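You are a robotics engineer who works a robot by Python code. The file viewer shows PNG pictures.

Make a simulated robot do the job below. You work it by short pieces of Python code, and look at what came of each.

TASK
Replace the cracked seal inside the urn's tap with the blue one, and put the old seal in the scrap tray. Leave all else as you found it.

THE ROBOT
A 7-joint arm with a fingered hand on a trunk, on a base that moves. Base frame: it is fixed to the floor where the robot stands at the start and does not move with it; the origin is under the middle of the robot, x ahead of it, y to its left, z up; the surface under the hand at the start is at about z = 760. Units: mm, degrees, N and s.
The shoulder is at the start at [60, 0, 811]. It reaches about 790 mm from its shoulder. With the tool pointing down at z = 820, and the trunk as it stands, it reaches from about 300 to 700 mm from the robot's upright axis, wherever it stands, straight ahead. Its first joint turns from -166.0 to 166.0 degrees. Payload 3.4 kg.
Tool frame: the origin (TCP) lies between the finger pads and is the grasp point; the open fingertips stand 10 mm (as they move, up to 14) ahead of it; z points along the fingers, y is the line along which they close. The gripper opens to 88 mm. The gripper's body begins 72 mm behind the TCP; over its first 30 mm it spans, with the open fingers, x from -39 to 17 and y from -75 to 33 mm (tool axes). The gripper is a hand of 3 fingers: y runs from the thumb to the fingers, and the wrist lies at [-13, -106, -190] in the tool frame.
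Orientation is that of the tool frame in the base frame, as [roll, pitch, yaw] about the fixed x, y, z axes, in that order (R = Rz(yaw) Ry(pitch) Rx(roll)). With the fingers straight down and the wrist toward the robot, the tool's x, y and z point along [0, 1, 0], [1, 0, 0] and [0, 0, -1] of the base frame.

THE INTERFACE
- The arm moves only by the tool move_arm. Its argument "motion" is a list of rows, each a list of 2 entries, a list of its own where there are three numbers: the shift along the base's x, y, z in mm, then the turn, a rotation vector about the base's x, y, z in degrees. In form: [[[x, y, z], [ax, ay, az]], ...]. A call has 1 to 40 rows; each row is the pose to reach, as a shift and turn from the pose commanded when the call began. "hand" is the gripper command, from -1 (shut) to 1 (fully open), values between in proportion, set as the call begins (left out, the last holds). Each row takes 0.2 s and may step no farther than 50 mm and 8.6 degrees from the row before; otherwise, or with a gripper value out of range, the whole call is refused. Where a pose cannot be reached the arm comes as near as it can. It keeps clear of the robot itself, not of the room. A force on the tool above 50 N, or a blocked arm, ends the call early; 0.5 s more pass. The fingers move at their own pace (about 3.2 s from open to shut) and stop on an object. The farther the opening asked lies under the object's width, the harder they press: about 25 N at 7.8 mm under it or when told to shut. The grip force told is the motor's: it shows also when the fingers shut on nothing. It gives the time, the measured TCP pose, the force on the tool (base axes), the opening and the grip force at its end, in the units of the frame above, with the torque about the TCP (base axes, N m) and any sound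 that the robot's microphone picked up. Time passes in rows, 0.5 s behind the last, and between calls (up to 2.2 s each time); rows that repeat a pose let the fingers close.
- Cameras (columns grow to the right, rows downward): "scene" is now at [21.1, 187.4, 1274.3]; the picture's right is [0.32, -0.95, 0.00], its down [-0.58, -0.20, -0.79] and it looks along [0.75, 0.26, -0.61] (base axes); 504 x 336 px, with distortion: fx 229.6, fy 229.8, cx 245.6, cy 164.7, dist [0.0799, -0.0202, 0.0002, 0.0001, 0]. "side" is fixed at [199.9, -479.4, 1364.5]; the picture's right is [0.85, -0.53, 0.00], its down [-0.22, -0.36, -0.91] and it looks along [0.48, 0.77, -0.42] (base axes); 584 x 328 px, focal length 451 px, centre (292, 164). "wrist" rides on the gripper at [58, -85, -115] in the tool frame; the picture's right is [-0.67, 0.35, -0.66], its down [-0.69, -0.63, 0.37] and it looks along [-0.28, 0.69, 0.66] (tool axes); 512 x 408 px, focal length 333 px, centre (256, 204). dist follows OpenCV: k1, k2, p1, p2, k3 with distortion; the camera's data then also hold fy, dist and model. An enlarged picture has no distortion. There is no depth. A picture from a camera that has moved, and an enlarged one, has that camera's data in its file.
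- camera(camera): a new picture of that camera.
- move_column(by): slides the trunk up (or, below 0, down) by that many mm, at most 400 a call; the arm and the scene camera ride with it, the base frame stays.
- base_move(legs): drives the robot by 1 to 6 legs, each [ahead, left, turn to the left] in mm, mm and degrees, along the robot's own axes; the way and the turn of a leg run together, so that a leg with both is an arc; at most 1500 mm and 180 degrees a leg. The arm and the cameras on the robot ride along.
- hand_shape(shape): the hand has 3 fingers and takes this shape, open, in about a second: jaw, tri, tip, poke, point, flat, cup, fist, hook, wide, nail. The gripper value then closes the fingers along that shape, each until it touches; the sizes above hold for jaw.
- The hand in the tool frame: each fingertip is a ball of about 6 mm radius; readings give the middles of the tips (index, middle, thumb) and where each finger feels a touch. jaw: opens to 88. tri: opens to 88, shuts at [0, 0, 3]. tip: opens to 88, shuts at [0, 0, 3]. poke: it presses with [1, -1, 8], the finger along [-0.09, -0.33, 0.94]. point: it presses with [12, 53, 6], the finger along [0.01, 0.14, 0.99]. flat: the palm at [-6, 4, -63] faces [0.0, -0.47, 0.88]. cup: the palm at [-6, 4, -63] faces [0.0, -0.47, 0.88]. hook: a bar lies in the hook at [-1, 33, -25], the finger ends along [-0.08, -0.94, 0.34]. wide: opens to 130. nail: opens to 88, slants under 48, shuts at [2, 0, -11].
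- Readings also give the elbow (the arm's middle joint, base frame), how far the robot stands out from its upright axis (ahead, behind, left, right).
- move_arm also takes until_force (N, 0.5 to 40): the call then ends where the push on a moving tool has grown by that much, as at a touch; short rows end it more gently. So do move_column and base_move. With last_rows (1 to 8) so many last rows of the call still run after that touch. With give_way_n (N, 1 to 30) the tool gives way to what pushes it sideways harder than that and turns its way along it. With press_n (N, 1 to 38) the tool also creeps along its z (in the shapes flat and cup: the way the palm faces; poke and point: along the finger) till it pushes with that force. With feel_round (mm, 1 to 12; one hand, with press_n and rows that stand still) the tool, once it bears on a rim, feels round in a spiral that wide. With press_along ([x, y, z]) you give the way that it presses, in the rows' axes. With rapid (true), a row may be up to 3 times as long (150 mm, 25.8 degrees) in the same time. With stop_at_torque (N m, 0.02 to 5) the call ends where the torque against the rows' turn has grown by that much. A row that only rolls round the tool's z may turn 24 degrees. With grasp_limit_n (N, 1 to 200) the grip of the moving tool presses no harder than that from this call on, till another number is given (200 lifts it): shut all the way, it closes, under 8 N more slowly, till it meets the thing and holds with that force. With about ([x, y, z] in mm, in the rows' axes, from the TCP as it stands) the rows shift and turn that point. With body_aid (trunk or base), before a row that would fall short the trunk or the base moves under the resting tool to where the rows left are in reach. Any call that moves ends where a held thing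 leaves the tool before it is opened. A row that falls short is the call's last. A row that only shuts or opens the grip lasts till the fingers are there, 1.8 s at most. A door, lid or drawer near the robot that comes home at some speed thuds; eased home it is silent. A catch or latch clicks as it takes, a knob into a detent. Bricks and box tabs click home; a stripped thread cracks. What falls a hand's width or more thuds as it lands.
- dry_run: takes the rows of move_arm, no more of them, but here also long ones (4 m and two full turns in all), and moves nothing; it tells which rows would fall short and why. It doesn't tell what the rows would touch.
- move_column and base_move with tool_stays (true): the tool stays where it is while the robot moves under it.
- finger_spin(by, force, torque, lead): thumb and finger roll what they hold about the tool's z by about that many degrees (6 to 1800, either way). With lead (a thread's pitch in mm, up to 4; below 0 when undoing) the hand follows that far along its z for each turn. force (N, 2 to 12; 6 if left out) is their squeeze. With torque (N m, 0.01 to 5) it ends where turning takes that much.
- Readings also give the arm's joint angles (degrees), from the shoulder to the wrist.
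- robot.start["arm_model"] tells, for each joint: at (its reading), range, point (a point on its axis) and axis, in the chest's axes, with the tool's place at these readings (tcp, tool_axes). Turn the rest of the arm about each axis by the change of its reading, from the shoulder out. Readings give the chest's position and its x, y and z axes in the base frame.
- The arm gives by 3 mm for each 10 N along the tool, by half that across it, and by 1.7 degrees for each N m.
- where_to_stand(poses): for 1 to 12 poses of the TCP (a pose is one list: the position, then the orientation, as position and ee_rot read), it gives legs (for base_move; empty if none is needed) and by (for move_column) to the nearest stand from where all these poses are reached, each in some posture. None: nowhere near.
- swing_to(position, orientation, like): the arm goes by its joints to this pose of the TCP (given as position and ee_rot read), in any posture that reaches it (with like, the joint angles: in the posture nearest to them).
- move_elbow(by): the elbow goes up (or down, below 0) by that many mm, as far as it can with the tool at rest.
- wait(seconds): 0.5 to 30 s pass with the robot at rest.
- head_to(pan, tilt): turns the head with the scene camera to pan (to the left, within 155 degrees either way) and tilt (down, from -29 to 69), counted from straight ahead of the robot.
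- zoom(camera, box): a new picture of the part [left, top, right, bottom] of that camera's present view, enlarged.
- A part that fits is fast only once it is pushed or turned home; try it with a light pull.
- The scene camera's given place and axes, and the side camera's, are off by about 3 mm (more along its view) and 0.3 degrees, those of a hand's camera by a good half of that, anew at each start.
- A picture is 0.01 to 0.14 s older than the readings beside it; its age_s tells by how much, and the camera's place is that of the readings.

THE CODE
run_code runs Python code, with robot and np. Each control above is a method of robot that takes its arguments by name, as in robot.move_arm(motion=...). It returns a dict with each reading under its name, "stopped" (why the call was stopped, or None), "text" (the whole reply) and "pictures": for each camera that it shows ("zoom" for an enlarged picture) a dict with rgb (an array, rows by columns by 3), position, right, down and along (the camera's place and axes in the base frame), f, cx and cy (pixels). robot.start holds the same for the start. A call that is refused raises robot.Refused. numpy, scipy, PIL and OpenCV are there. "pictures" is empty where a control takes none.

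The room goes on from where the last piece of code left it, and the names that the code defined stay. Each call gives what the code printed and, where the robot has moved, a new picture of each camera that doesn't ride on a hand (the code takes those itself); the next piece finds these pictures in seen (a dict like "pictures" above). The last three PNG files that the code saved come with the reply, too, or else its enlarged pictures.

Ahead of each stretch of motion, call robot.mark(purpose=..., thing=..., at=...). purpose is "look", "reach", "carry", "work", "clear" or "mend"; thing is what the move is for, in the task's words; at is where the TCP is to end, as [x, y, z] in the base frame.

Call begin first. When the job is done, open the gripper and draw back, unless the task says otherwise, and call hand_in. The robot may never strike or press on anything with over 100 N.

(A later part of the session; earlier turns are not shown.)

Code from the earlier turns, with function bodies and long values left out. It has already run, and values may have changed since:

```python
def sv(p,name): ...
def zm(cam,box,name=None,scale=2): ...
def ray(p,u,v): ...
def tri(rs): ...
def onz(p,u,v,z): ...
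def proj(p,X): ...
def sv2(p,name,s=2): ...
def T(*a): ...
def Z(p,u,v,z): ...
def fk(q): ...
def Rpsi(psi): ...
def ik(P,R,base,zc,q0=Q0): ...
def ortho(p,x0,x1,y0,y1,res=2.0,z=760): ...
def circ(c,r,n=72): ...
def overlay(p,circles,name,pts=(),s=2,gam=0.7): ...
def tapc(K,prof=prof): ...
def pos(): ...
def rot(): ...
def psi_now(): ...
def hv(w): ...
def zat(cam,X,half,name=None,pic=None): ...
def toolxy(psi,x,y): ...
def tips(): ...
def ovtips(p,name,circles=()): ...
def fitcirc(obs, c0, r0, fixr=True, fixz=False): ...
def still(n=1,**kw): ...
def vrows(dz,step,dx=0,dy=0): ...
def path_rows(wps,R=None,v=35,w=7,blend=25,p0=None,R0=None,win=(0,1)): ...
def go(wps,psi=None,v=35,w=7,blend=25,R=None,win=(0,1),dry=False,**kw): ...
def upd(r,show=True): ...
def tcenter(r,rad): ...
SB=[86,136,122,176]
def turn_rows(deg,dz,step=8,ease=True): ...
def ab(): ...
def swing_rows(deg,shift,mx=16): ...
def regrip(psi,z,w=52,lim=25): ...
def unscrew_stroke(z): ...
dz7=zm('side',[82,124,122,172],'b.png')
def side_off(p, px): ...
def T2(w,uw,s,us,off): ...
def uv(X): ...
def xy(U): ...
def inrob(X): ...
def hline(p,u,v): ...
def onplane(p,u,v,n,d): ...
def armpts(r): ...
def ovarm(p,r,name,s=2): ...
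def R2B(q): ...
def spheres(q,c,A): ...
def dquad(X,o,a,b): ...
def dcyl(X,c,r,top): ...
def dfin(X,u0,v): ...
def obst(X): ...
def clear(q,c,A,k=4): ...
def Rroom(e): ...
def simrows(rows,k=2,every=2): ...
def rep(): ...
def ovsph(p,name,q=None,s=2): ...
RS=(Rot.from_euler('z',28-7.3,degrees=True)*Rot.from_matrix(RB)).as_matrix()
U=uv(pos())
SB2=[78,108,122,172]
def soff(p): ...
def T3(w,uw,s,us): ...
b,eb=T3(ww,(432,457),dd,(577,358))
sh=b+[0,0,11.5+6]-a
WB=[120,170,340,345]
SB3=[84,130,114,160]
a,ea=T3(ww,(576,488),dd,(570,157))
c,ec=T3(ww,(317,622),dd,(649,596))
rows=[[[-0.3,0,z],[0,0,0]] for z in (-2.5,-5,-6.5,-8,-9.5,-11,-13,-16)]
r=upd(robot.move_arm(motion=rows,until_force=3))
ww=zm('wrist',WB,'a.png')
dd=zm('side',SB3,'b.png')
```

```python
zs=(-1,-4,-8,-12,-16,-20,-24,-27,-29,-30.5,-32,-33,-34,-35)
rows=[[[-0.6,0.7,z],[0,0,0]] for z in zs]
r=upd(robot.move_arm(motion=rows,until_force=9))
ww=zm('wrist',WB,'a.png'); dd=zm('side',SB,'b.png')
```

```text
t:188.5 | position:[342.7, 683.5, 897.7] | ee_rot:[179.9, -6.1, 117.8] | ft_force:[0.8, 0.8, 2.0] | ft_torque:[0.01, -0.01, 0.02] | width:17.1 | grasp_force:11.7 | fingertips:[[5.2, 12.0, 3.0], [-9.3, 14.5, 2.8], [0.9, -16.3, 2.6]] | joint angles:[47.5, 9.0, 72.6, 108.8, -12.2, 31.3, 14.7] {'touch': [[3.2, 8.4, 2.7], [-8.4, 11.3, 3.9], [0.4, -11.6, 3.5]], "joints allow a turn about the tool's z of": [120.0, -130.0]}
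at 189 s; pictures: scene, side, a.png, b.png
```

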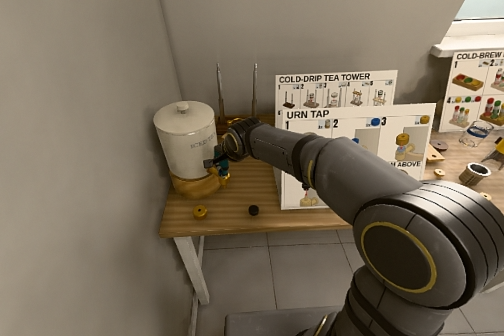

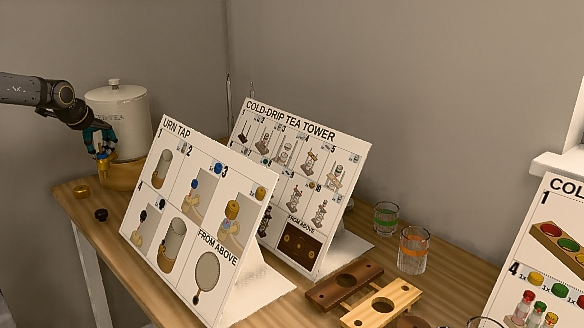

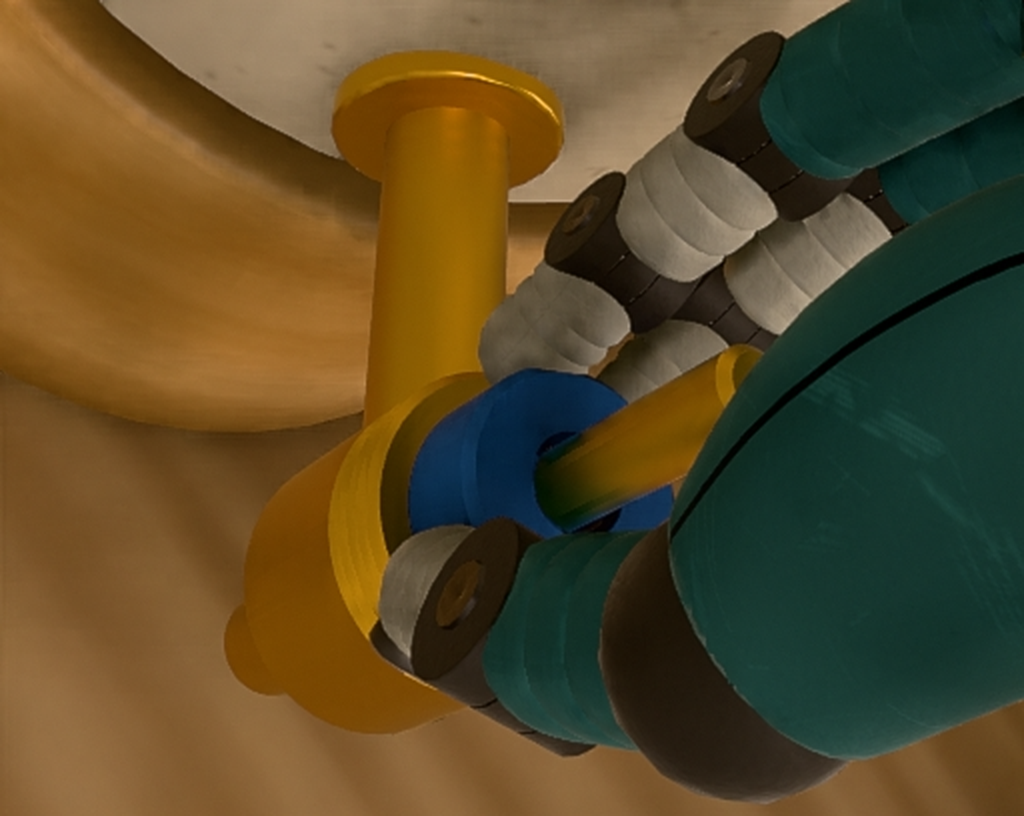

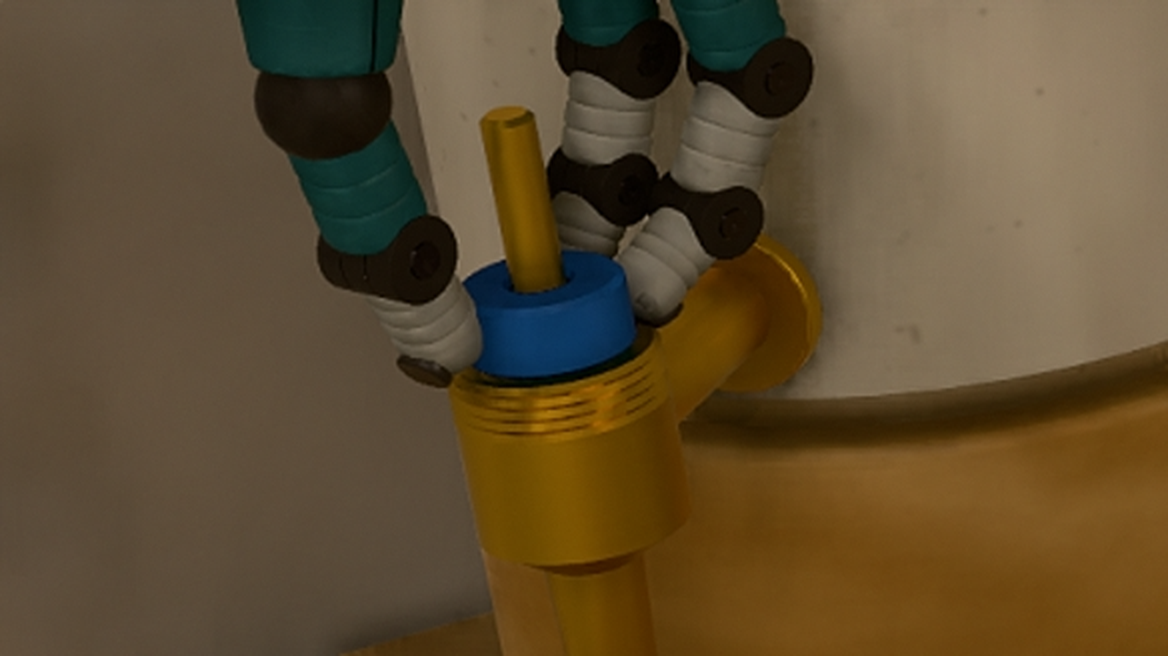

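```python
r=upd(robot.move_arm(motion=vrows(-3.5,1),until_force=5))
robot.mark(purpose='clear',thing="blue seal",at=list(pos()))
still(1,hand=hv(54))
robot.mark(purpose='reach',thing="tap's brass cap",at=[283.3,750,773])
p=pos()
go([[p[0],p[1],955],[283.3,750,955],[283.3,750,800]],psi=35,blend=22,win=(0.2,0.8))
wc1=zm('wrist',[100,140,360,350],'a.png'); dblue=zm('side',SB,'b.png'); dcp=zat('side',[283,750,785],45,'c.png')
```

```text
t:190.0 | position:[342.6, 683.8, 897.4] | ee_rot:[179.9, -6.1, 117.8] | ft_force:[-0.1, -1.2, 2.7] | ft_torque:[-0.01, 0.0, 0.0] | width:17.4 | grasp_force:12.0 | fingertips:[[5.2, 12.0, 3.0], [-9.3, 14.0, 1.2], [0.5, -15.9, 2.2]] | joint angles:[47.3, 9.0, 72.5, 108.8, -12.3, 31.3, 14.8] {'stopped': "stopped in row 4: the force on the tool changed by as much as was asked; the commanded pose now lies on the row's line, as far along as the tool got", 'touch': [[3.1, 9.1, 2.9], [-7.5, 11.1, 2.5], [0.2, -12.3, 2.2]], "joints allow a turn about the tool's z of": [120.0, -130.0]}
t:191.6 | position:[341.9, 682.6, 897.4] | ee_rot:[-180.0, -6.1, 117.8] | ft_force:[0.7, 0.1, -0.3] | ft_torque:[0.0, -0.02, 0.03] | width:53.3 | grasp_force:0.0 | fingertips:[[6.0, 33.5, 2.1], [-8.8, 32.8, 4.1], [0.2, -34.3, 3.3]] | joint angles:[47.2, 9.1, 72.4, 108.9, -12.4, 31.2, 14.8] {'mean force': [0.27, -0.38, 1.08], "joints allow a turn about the tool's z of": [120.0, -130.0]}
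t:194.2 | position:[285.7, 748.4, 797.4] | ee_rot:[-179.6, -0.1, 125.2] | ft_force:[-0.3, 0.4, 0.0] | ft_torque:[0.02, -0.02, 0.02] | width:53.7 | grasp_force:0.2 | fingertips:[[6.0, 33.5, 2.1], [-8.8, 32.8, 4.1], [0.2, -34.3, 3.3]] | joint angles:[10.3, 18.2, 50.6, 116.9, -56.4, 23.3, 56.6] {"joints allow a turn about the tool's z of": [140.0, -150.0]}
at 194 s; pictures: scene, side, a.png, b.png, c.png
```

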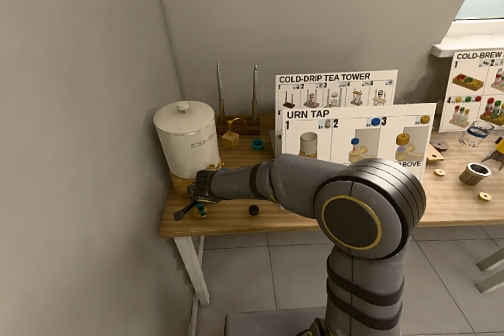

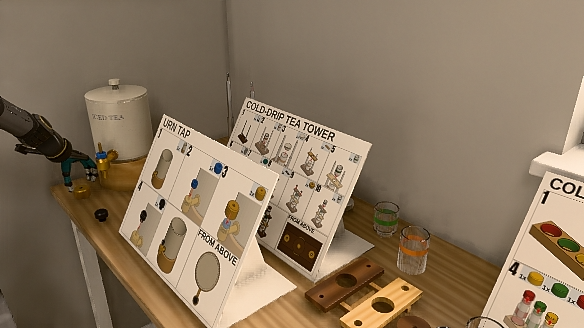

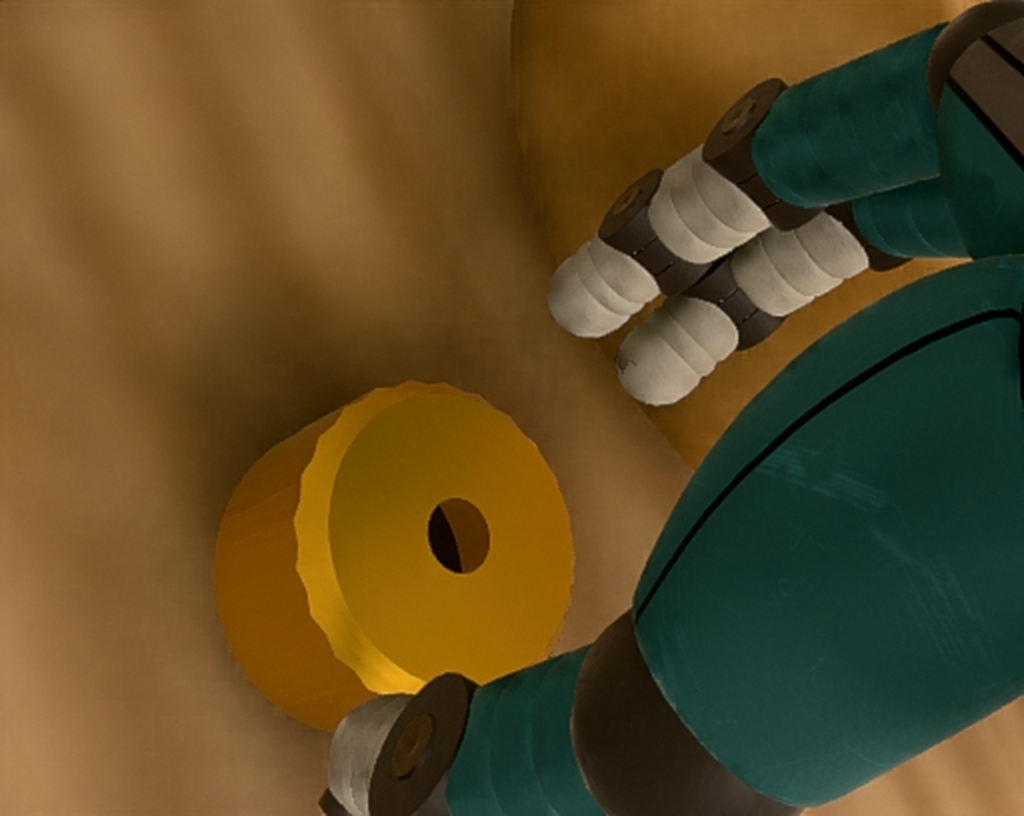

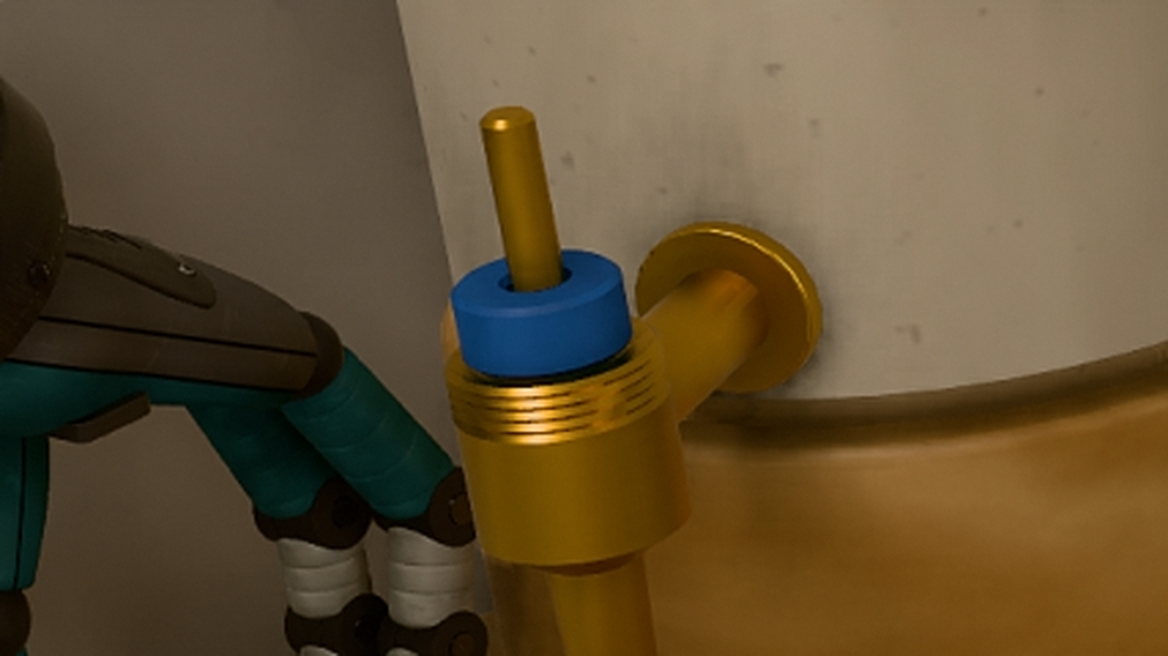

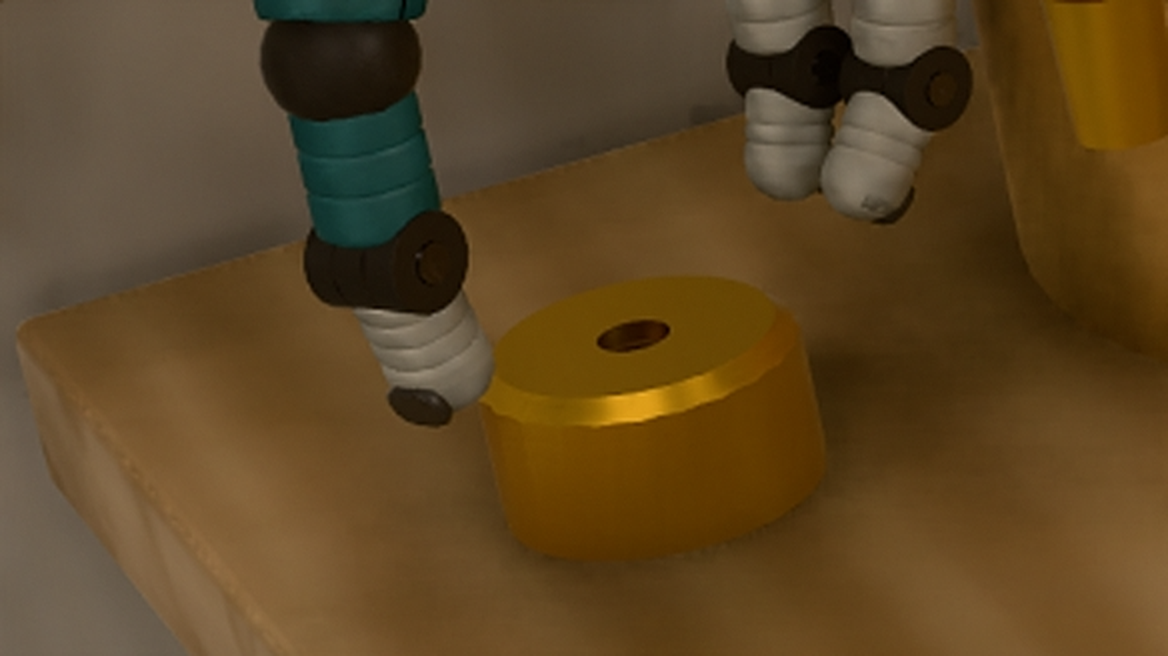

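```python
off,d=side_off(dcp,[(785,159),(863,178),(449,365)]); print(off,d,soff(dcp))
C,e=T2(wc1,(459,535),dcp,(633,335),off); print(C,e)
t=C-toolxy(35,-1.4,-0.7)+[0,0,-8.5]; print(t)
go(t,psi=35,v=12)
r=still(1,hand=-1,grasp_limit_n=18)
zm('wrist',WB,'a.png'); zat('side',[283,750,785],45,'c.png'); cap_pick=(pos(),rot())
```

```text
[ 29.8 -17.6] [[ 24.4  -6.8]
 [ 23.1 -21.4]
 [ 41.9 -24.5]] [ 21.7 -18.8]
[282.5 747.8 783.7] [0.6 0.6]
[282.3 749.4 775.2]
t:196.0 | position:[280.1, 750.6, 775.6] | ee_rot:[-179.9, 0.4, 125.1] | ft_force:[-0.4, 0.2, 0.5] | ft_torque:[0.03, 0.01, -0.01] | width:53.7 | grasp_force:0.0 | fingertips:[[6.0, 33.5, 2.1], [-8.8, 32.8, 4.1], [0.2, -34.3, 3.3]] | joint angles:[3.3, 19.3, 44.1, 118.9, -66.5, 21.0, 67.9] {"joints allow a turn about the tool's z of": [150.0, -170.0]}
t:197.6 | position:[280.0, 750.6, 775.3] | ee_rot:[-179.9, 0.4, 125.1] | ft_force:[-0.7, 0.3, -0.2] | ft_torque:[0.02, 0.01, 0.02] | width:32.4 | grasp_force:18.3 | fingertips:[[5.0, 20.2, 3.5], [-8.9, 23.5, 3.3], [-0.5, -23.0, 2.1]] | joint angles:[3.3, 19.4, 44.0, 119.0, -66.5, 21.0, 67.9] {'mean force': [-0.16, 0.09, -0.18], 'touch': [[3.2, 17.7, 2.9], [-9.0, 20.6, 2.1], [0.3, -20.4, 2.4]], "joints allow a turn about the tool's z of": [150.0, -170.0]}
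at 198 s; pictures: scene, side, a.png, c.png
```

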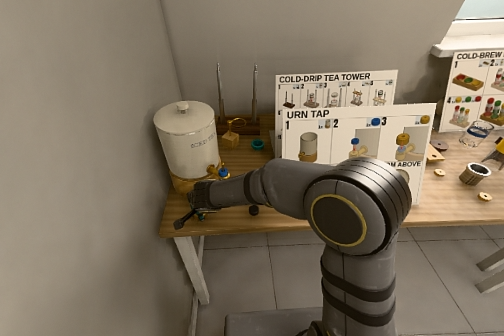

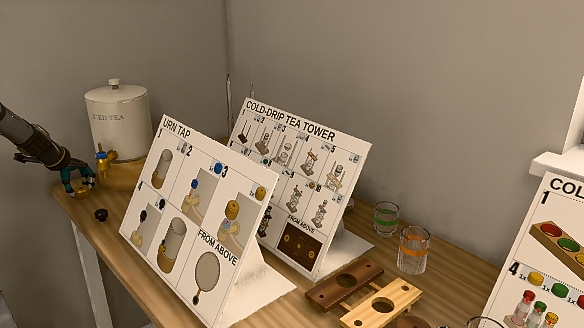

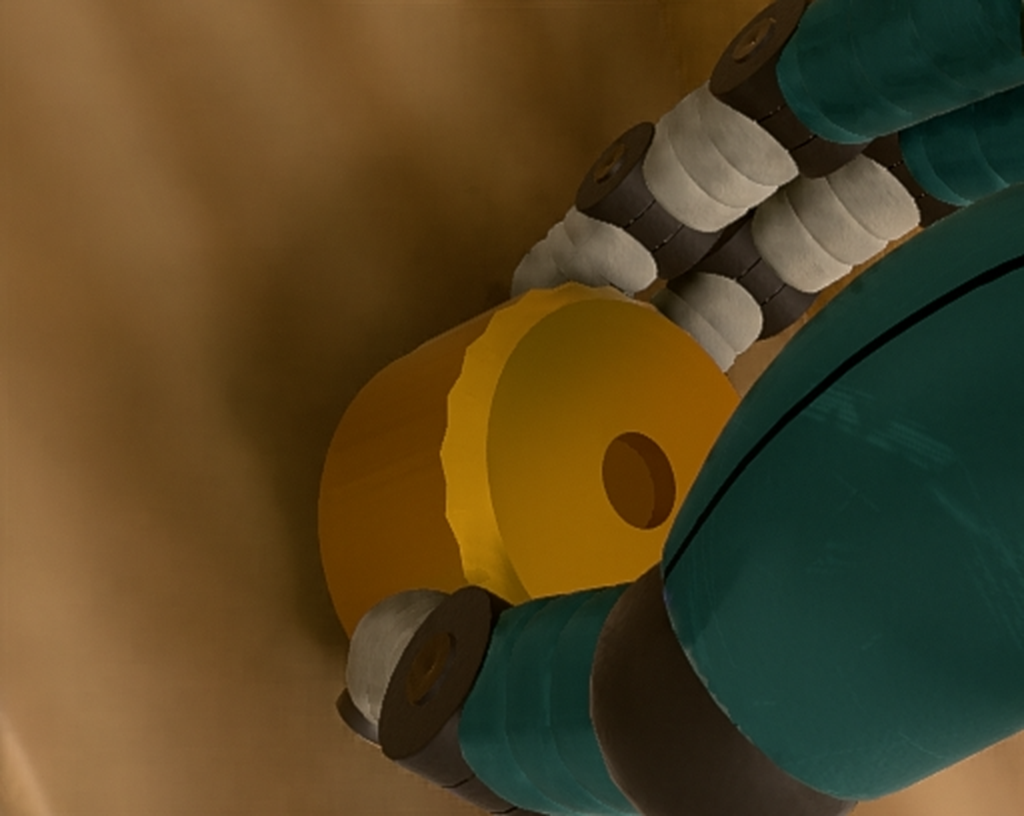

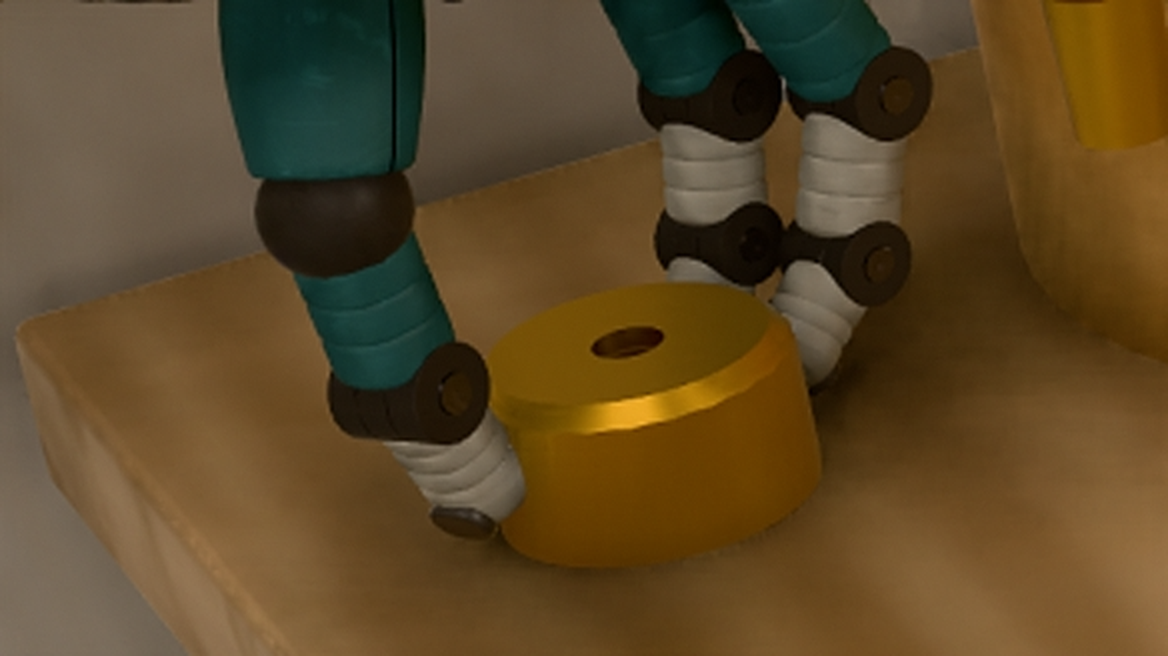

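```python
AXS=np.array([342.6,678.5,0])
t=AXS-toolxy(120,-4,-0.8)
robot.mark(purpose='carry',thing="tap's brass cap",at=[t[0],t[1],900])
p=pos()
rows=path_rows([[p[0],p[1],962],t+[0,0,960],t+[0,0,950]],Rpsi(120),v=30,w=8.3,blend=25,win=(0.5,0.98))
simrows(rows,3,3); print(robot.dry_run(motion=rows)['text'])
```

```text
0 [397.6 695.5 780.5] [  4.1  18.7  45.  119.  -64.8  21.6  66.2] 0.0 [(5.4, 'seal-table'), (9.4, 'tip-table'), (28.1, 'pip-urn')]
3 [397.6 695.5 817. ] [ 12.5  14.9  53.8 116.9 -50.7  25.1  52.7] 0.0 [(28.1, 'pip-urn'), (31.0, 'kn-urn'), (41.6, 'tip-urn')]
6 [397.6 695.5 856.2] [ 20.8  10.7  61.9 113.7 -37.4  29.4  40.4] 0.0 [(28.1, 'pip-urn'), (31.0, 'kn-urn'), (41.6, 'tip-urn')]
9 [397.6 695.5 895.3] [ 27.4   6.3  67.5 109.4 -25.4  34.2  29.7] 0.0 [(28.1, 'pip-urn'), (31.0, 'kn-urn'), (41.6, 'tip-urn')]
12 [397.6 695.5 934.5] [ 37.9   3.1  73.1 103.9  -2.1  38.3  -2.3] 0.0 [(30.5, 'pip-urn'), (31.8, 'kn-urn'), (41.3, 'palm-urn')]
15 [408.1 676.9 961.3] [ 44.2  18.   80.   94.2   0.9  50.2 -32.6] 0.0 [(29.6, 'kn-urn'), (30.8, 'pip-urn'), (33.3, 'palm-urn')]
18 [427.3 642.8 960.7] [ 37.4  35.6  78.   80.7  -5.2  67.6 -55.3] 0.0 [(29.1, 'palm-urn'), (29.6, 'kn-urn'), (32.7, 'pip-urn')]
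21 [443.7 613.6 955.2] [ 27.   48.1  75.5  62.9 -10.9  88.3 -74.4] 0.0 [(33.1, 'palm-urn'), (38.1, 'kn-urn'), (43.0, 'pip-urn')]
22 [443.7 613.6 950. ] [ 27.5  48.2  75.4  64.  -11.   87.5 -74.7] 0.0 [(33.1, 'palm-urn'), (38.1, 'kn-urn'), (43.0, 'pip-urn')]
every row is in reach
fingertips at the last pose, as now bent (base frame): [[324.0, 693.0, 949.0], [335.0, 702.0, 949.0], [350.0, 658.0, 949.0]]
at 198 s; pictures: scene, side
```

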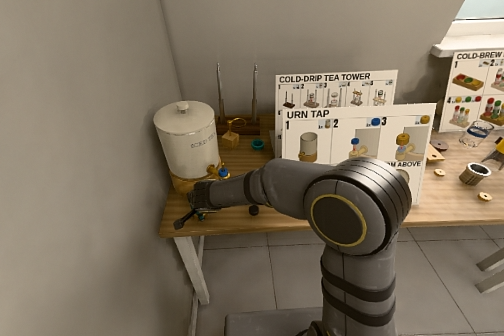

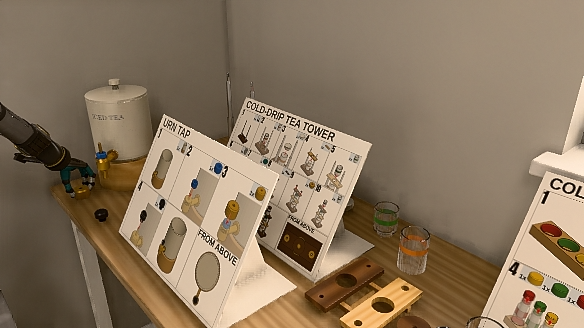

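```python
rows=path_rows([[p[0],p[1],962],t+[0,0,960],t+[0,0,950]],Rpsi(120),v=30,w=8.3,blend=25,win=(0.35,0.98))
r=upd(robot.move_arm(motion=rows)); rep()
ww=zm('wrist',WB,'a.png'); SB4=[82,126,118,162]; dd=zm('side',SB4,'b.png'); ss=zat('scene',[343,678,928],42,'c.png')
```

```text
t:201.6 | position:[338.6, 678.0, 953.7] | ee_rot:[179.7, -0.3, -150.0] | ft_force:[0.1, -0.4, -1.3] | ft_torque:[0.0, 0.0, 0.01] | width:30.3 | grasp_force:18.1 | fingertips:[[5.9, 20.6, 3.2], [-8.9, 23.5, 3.3], [-0.5, -23.0, 2.1]] | joint angles:[27.8, 56.9, 88.3, 62.2, -24.0, 90.6, -67.7] {'touch': [[4.5, 17.1, 3.5], [-8.6, 19.7, 3.2], [0.6, -19.9, 1.5]], "joints allow a turn about the tool's z of": [190.0, -20.0]}
tcp [443.7 614.4 953.7] chest [-27.2 426.2 910.6] elbow [ 240.5  353.7 1053.3] [(31.3, 'palm-urn'), (36.3, 'kn-urn'), (41.3, 'pip-urn'), (46.7, 'tip-urn')]
at 202 s; pictures: scene, side, a.png, b.png, c.png
```

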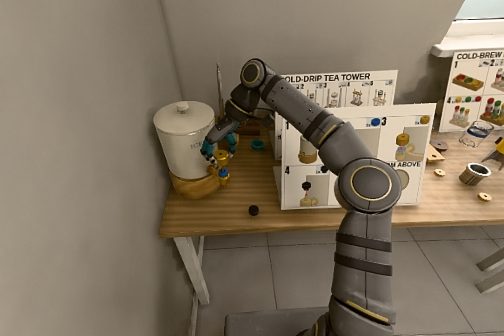

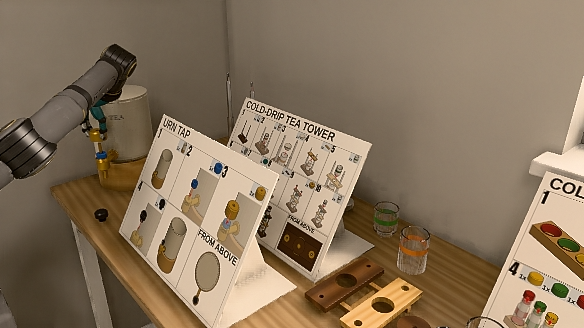

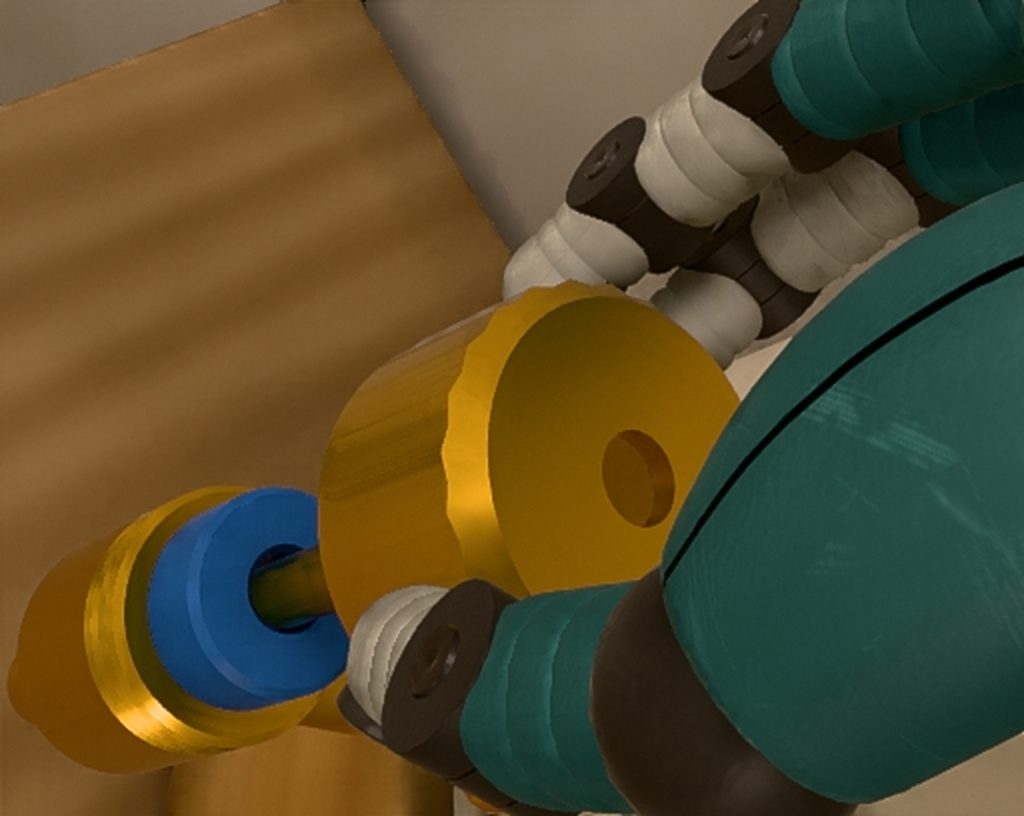

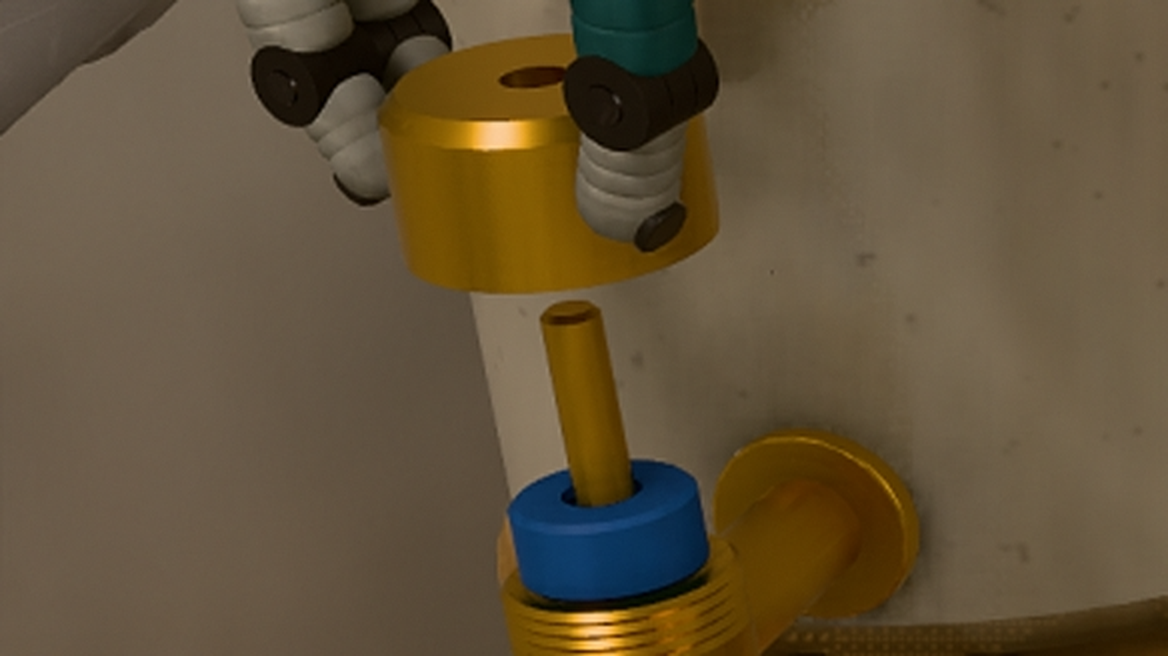

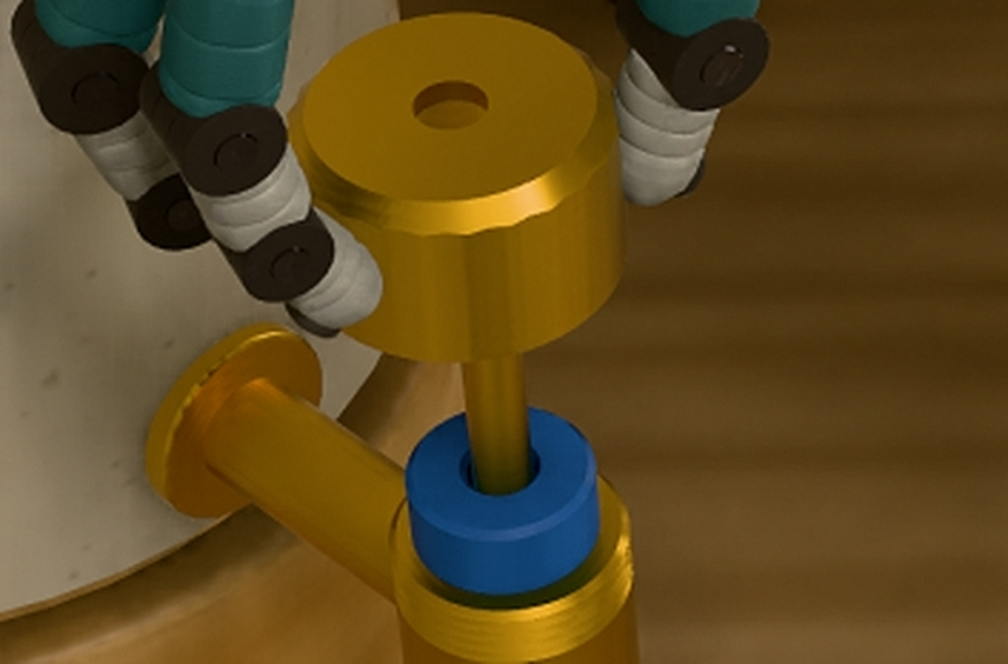

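```python
def rel(views,ref):
    # views: (pic, px of part, px of reference); ref: 3D place of the reference. Each camera is shifted so that the reference fits.
    rs=[]
    for p,a,b in views:
        o,d=ray(p,b[0]/2,b[1]/2); sh=ref-(o+d*((ref-o)@d))
        o2,d2=ray(p,a[0]/2,a[1]/2); rs.append((o2+sh,d2))
    x,e=tri(rs); return x-ref,np.round(e,2)
REF=np.array([342.5,678.4,899.])
V=[(dd,(535,77),(605,493)),(ss,(451,105),(501,467)),(ww,(638,478),(287,587))]
for vs in (V,V[:2],V[1:],V[::2]): print(rel(vs,REF))
d=rel(V,REF)[0]
dz=-(d[2]+899-936)
rows=[[[-d[0]*min(1,f*2),-d[1]*min(1,f*2),dz*f],[0,0,0]] for f in (.15,.4,.65,.87,1)]
r=upd(robot.move_arm(motion=rows))
ww=zm('wrist',WB,'a.png'); dd=zm('side',SB4,'b.png'); ss=zat('scene',[343,678,928],42,'c.png')
```

```text
(array([ 2. ,  2.4, 61.3]), array([0.3, 0. , 0.3]))
(array([ 1.8,  2.3, 61.4]), array([0.1, 0.1]))
(array([ 2.3,  2.5, 61.1]), array([0., 0.]))
(array([ 2. ,  2.3, 61.4]), array([0.3, 0.3]))
t:203.0 | position:[338.3, 675.6, 927.5] | ee_rot:[179.8, -0.3, -150.1] | ft_force:[0.1, -0.7, -2.2] | ft_torque:[0.02, 0.0, 0.01] | width:30.3 | grasp_force:18.1 | fingertips:[[5.9, 20.6, 3.2], [-8.9, 23.5, 3.3], [-0.5, -23.0, 2.1]] | joint angles:[30.9, 59.0, 89.3, 68.3, -25.8, 86.8, -67.6] {'touch': [[4.0, 17.7, 2.8], [-8.9, 20.1, 2.9], [-0.1, -20.7, 2.0]], "joints allow a turn about the tool's z of": [200.0, -30.0]}
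at 203 s; pictures: scene, side, a.png, b.png, c.png
```

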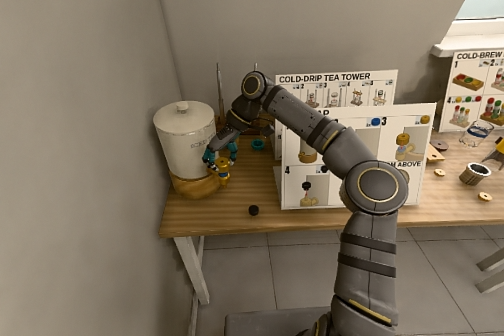

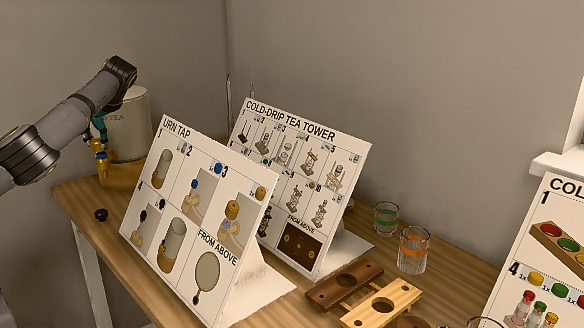

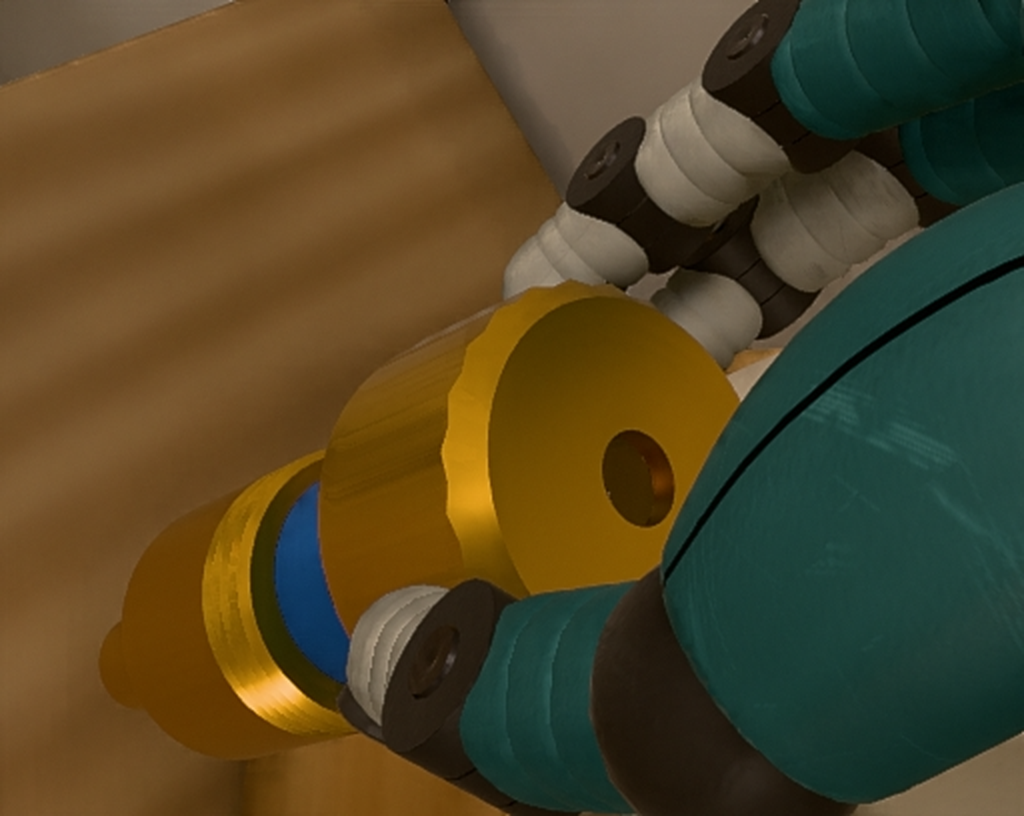

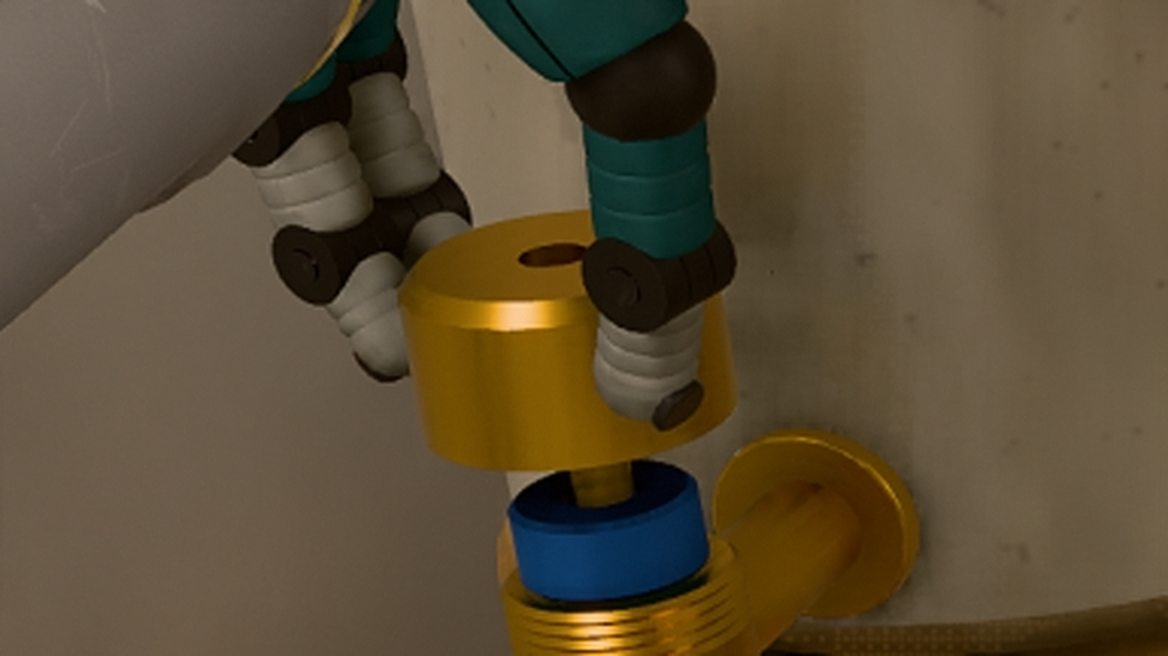

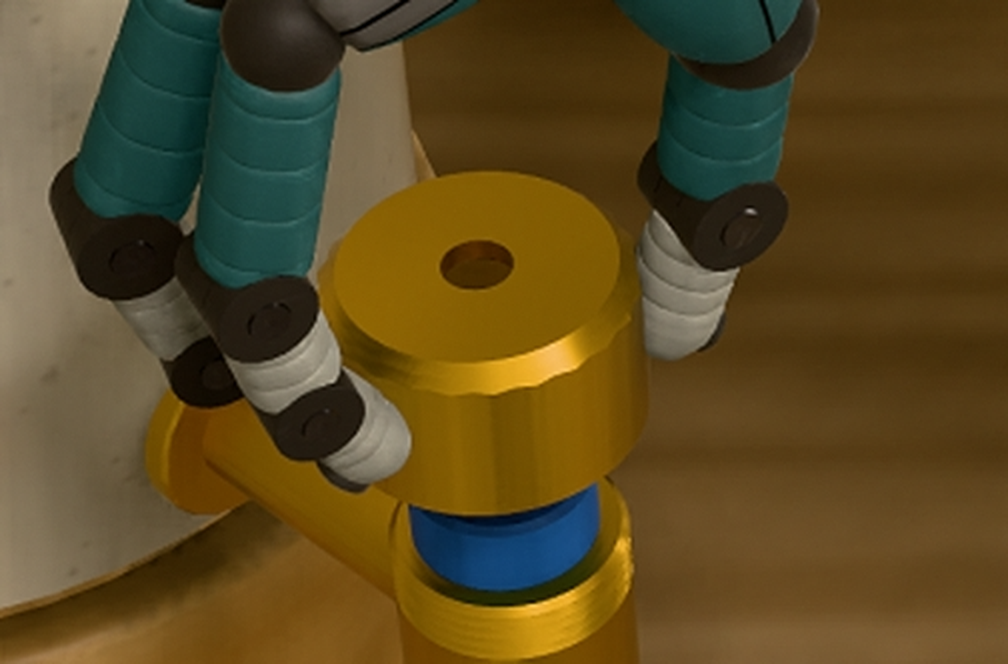

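```python
V=[(dd,(554,254),(605,493)),(ss,(477,264),(501,467))]
d,e=rel(V,REF); print(d,e)
zs=(-1.5,-3.5,-5,-6.5,-8,-10,-13,-17,-21,-23.5,-25,-26,-27,-28,-29,-30,-31)
r=upd(robot.move_arm(motion=[[[-d[0],-d[1],z],[0,0,0]] for z in zs],until_force=4))
ww=zm('wrist',WB,'a.png'); dd=zm('side',SB,'b.png'); ss=zat('scene',[343,678,905],42,'c.png')
```

```text
[-0.3  0.5 36.4] [0.3 0.3]
t:206.1 | position:[337.0, 675.7, 901.8] | ee_rot:[179.8, -0.3, -150.1] | ft_force:[-0.8, 2.0, -2.6] | ft_torque:[-0.01, 0.01, 0.0] | width:30.8 | grasp_force:18.1 | fingertips:[[5.1, 19.4, 3.2], [-9.5, 22.9, 2.6], [-0.5, -23.0, 2.1]] | joint angles:[32.9, 60.4, 88.1, 72.8, -26.4, 83.1, -68.7] {'stopped': "stopped in row 13: the force on the tool changed by as much as was asked; the commanded pose now lies on the row's line, as far along as the tool got", 'touch': [[4.2, 16.8, 3.3], [-8.8, 19.7, 2.8], [-0.8, -18.7, 1.7]], "joints allow a turn about the tool's z of": [210.0, -40.0]}
at 206 s; pictures: scene, side, a.png, b.png, c.png
```

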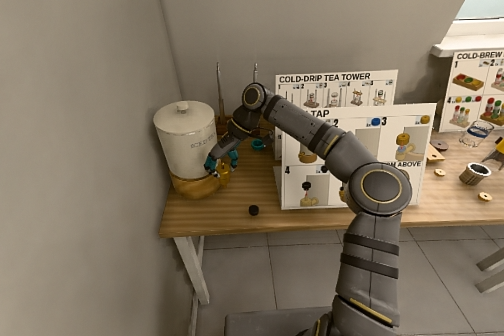

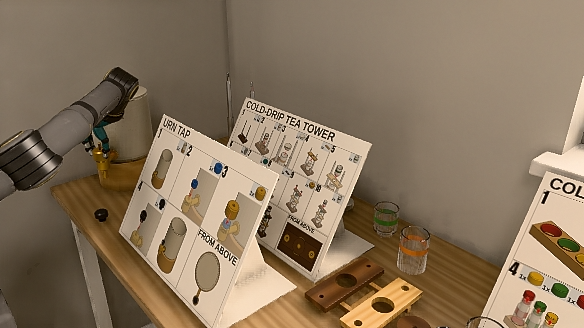

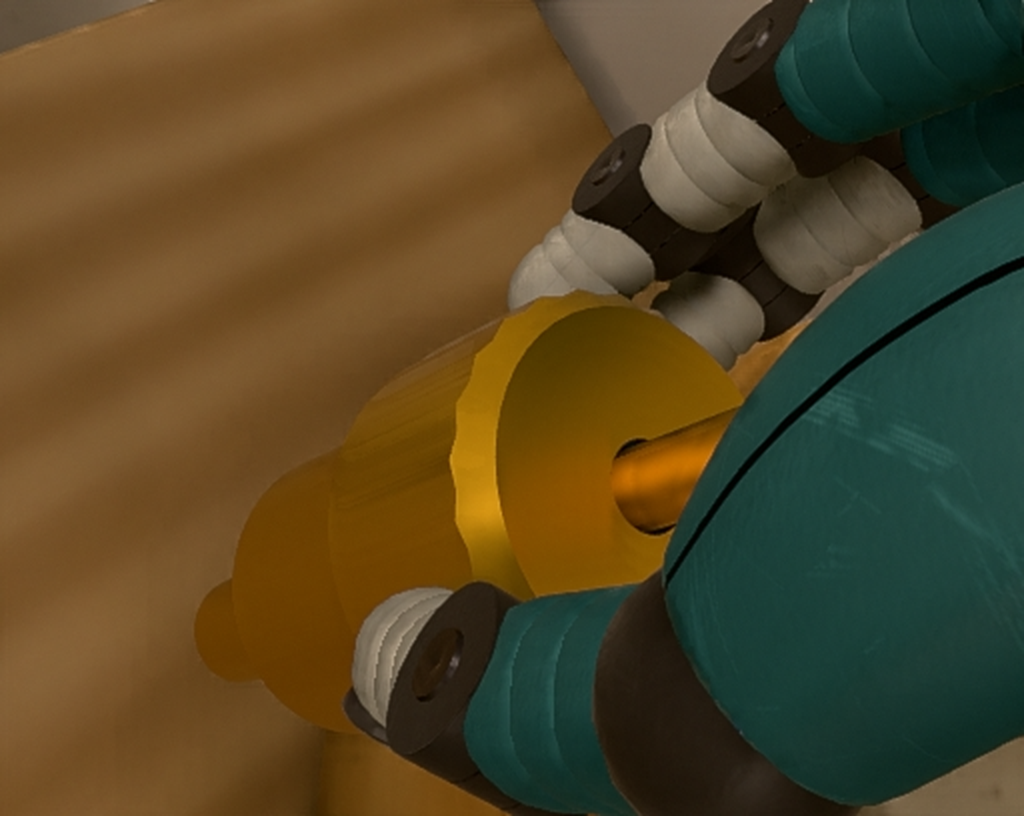

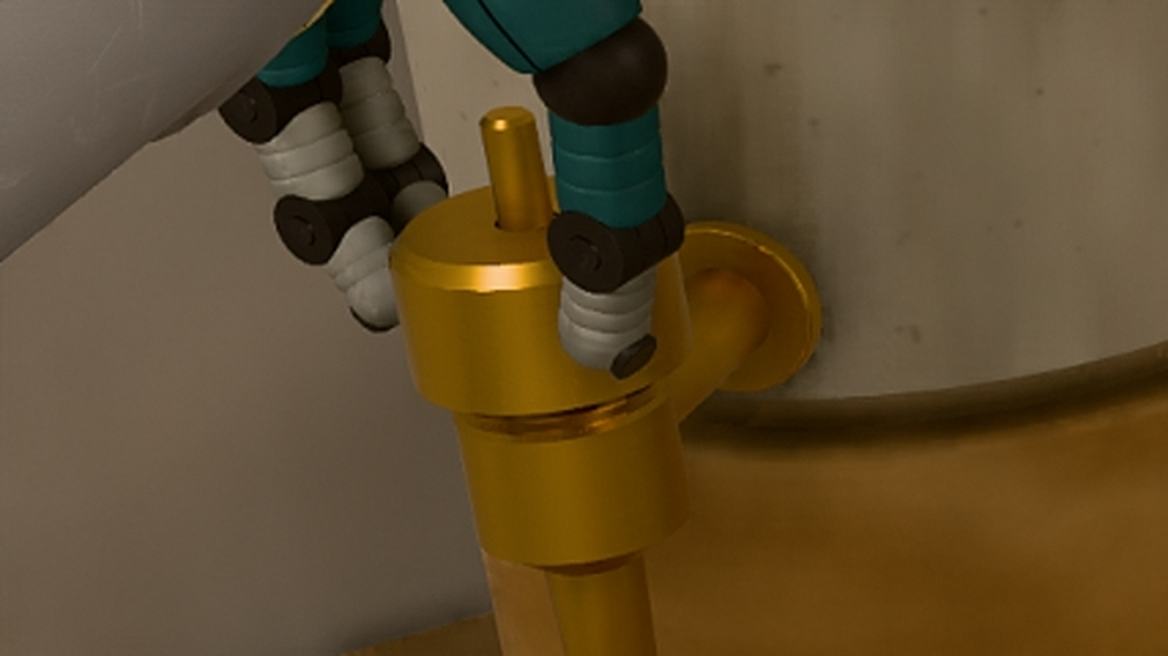

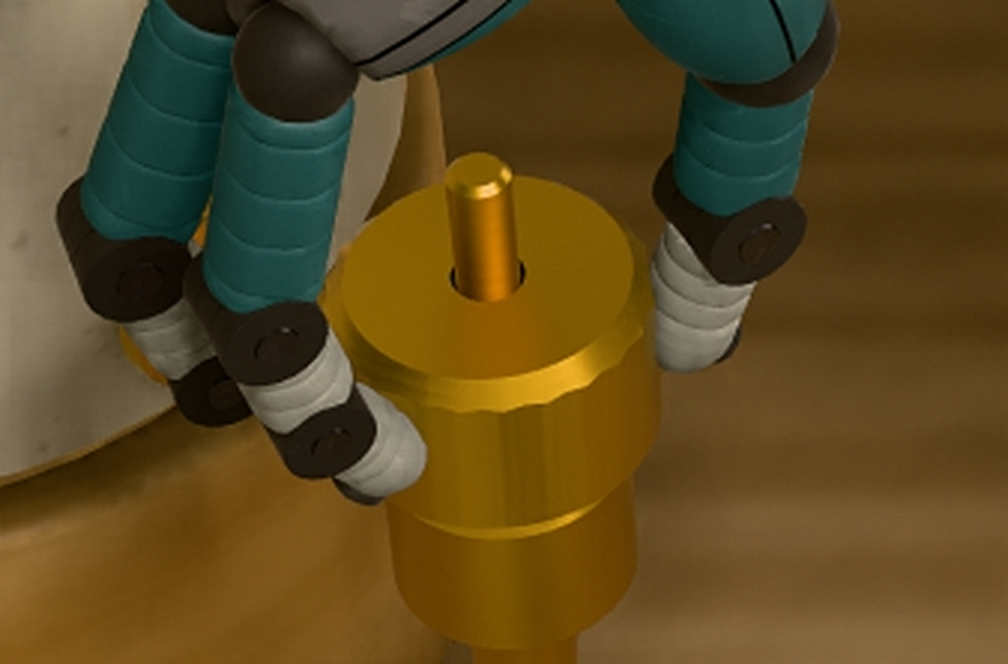

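```python
robot.mark(purpose='work',thing="tap's brass cap",at=[343,679,895])
rows=turn_rows(-150,-0.8,8.0)
for i,row in enumerate(rows): row[0][2]+=-2.0*min(1,(i+1)/2)
r=upd(robot.move_arm(motion=rows,about=[5.2,2.2,0],stop_at_torque=0.35)); rep()
on=120-psi_now(); print(on)
ww=zm('wrist',WB,'a.png'); dd=zm('side',SB,'b.png')
```

```text
t:210.7 | position:[346.4, 683.4, 901.0] | ee_rot:[179.5, -0.4, 59.9] | ft_force:[3.4, 4.4, 0.8] | ft_torque:[0.0, -0.01, -0.02] | width:30.5 | grasp_force:18.1 | fingertips:[[6.2, 20.2, 3.0], [-8.2, 22.7, 3.3], [1.5, -23.2, 2.0]] | joint angles:[3.9, 22.4, 50.2, 91.7, -56.3, 76.7, 99.3] {'touch': [[4.4, 17.4, 2.5], [-8.6, 20.3, 2.0], [1.4, -18.7, 2.6]], "joints allow a turn about the tool's z of": [60.0, -180.0]}
tcp [452.3 618.4 901. ] chest [-26.3 426.4 910.3] elbow [ 154.8  447.1 1143.6] [(18.2, 'cam-urn'), (31.1, 'cable-urn'), (43.1, 'palm-urn'), (45.5, 'kn-urn')]
150.1
at 211 s; pictures: scene, side, a.png, b.png
```

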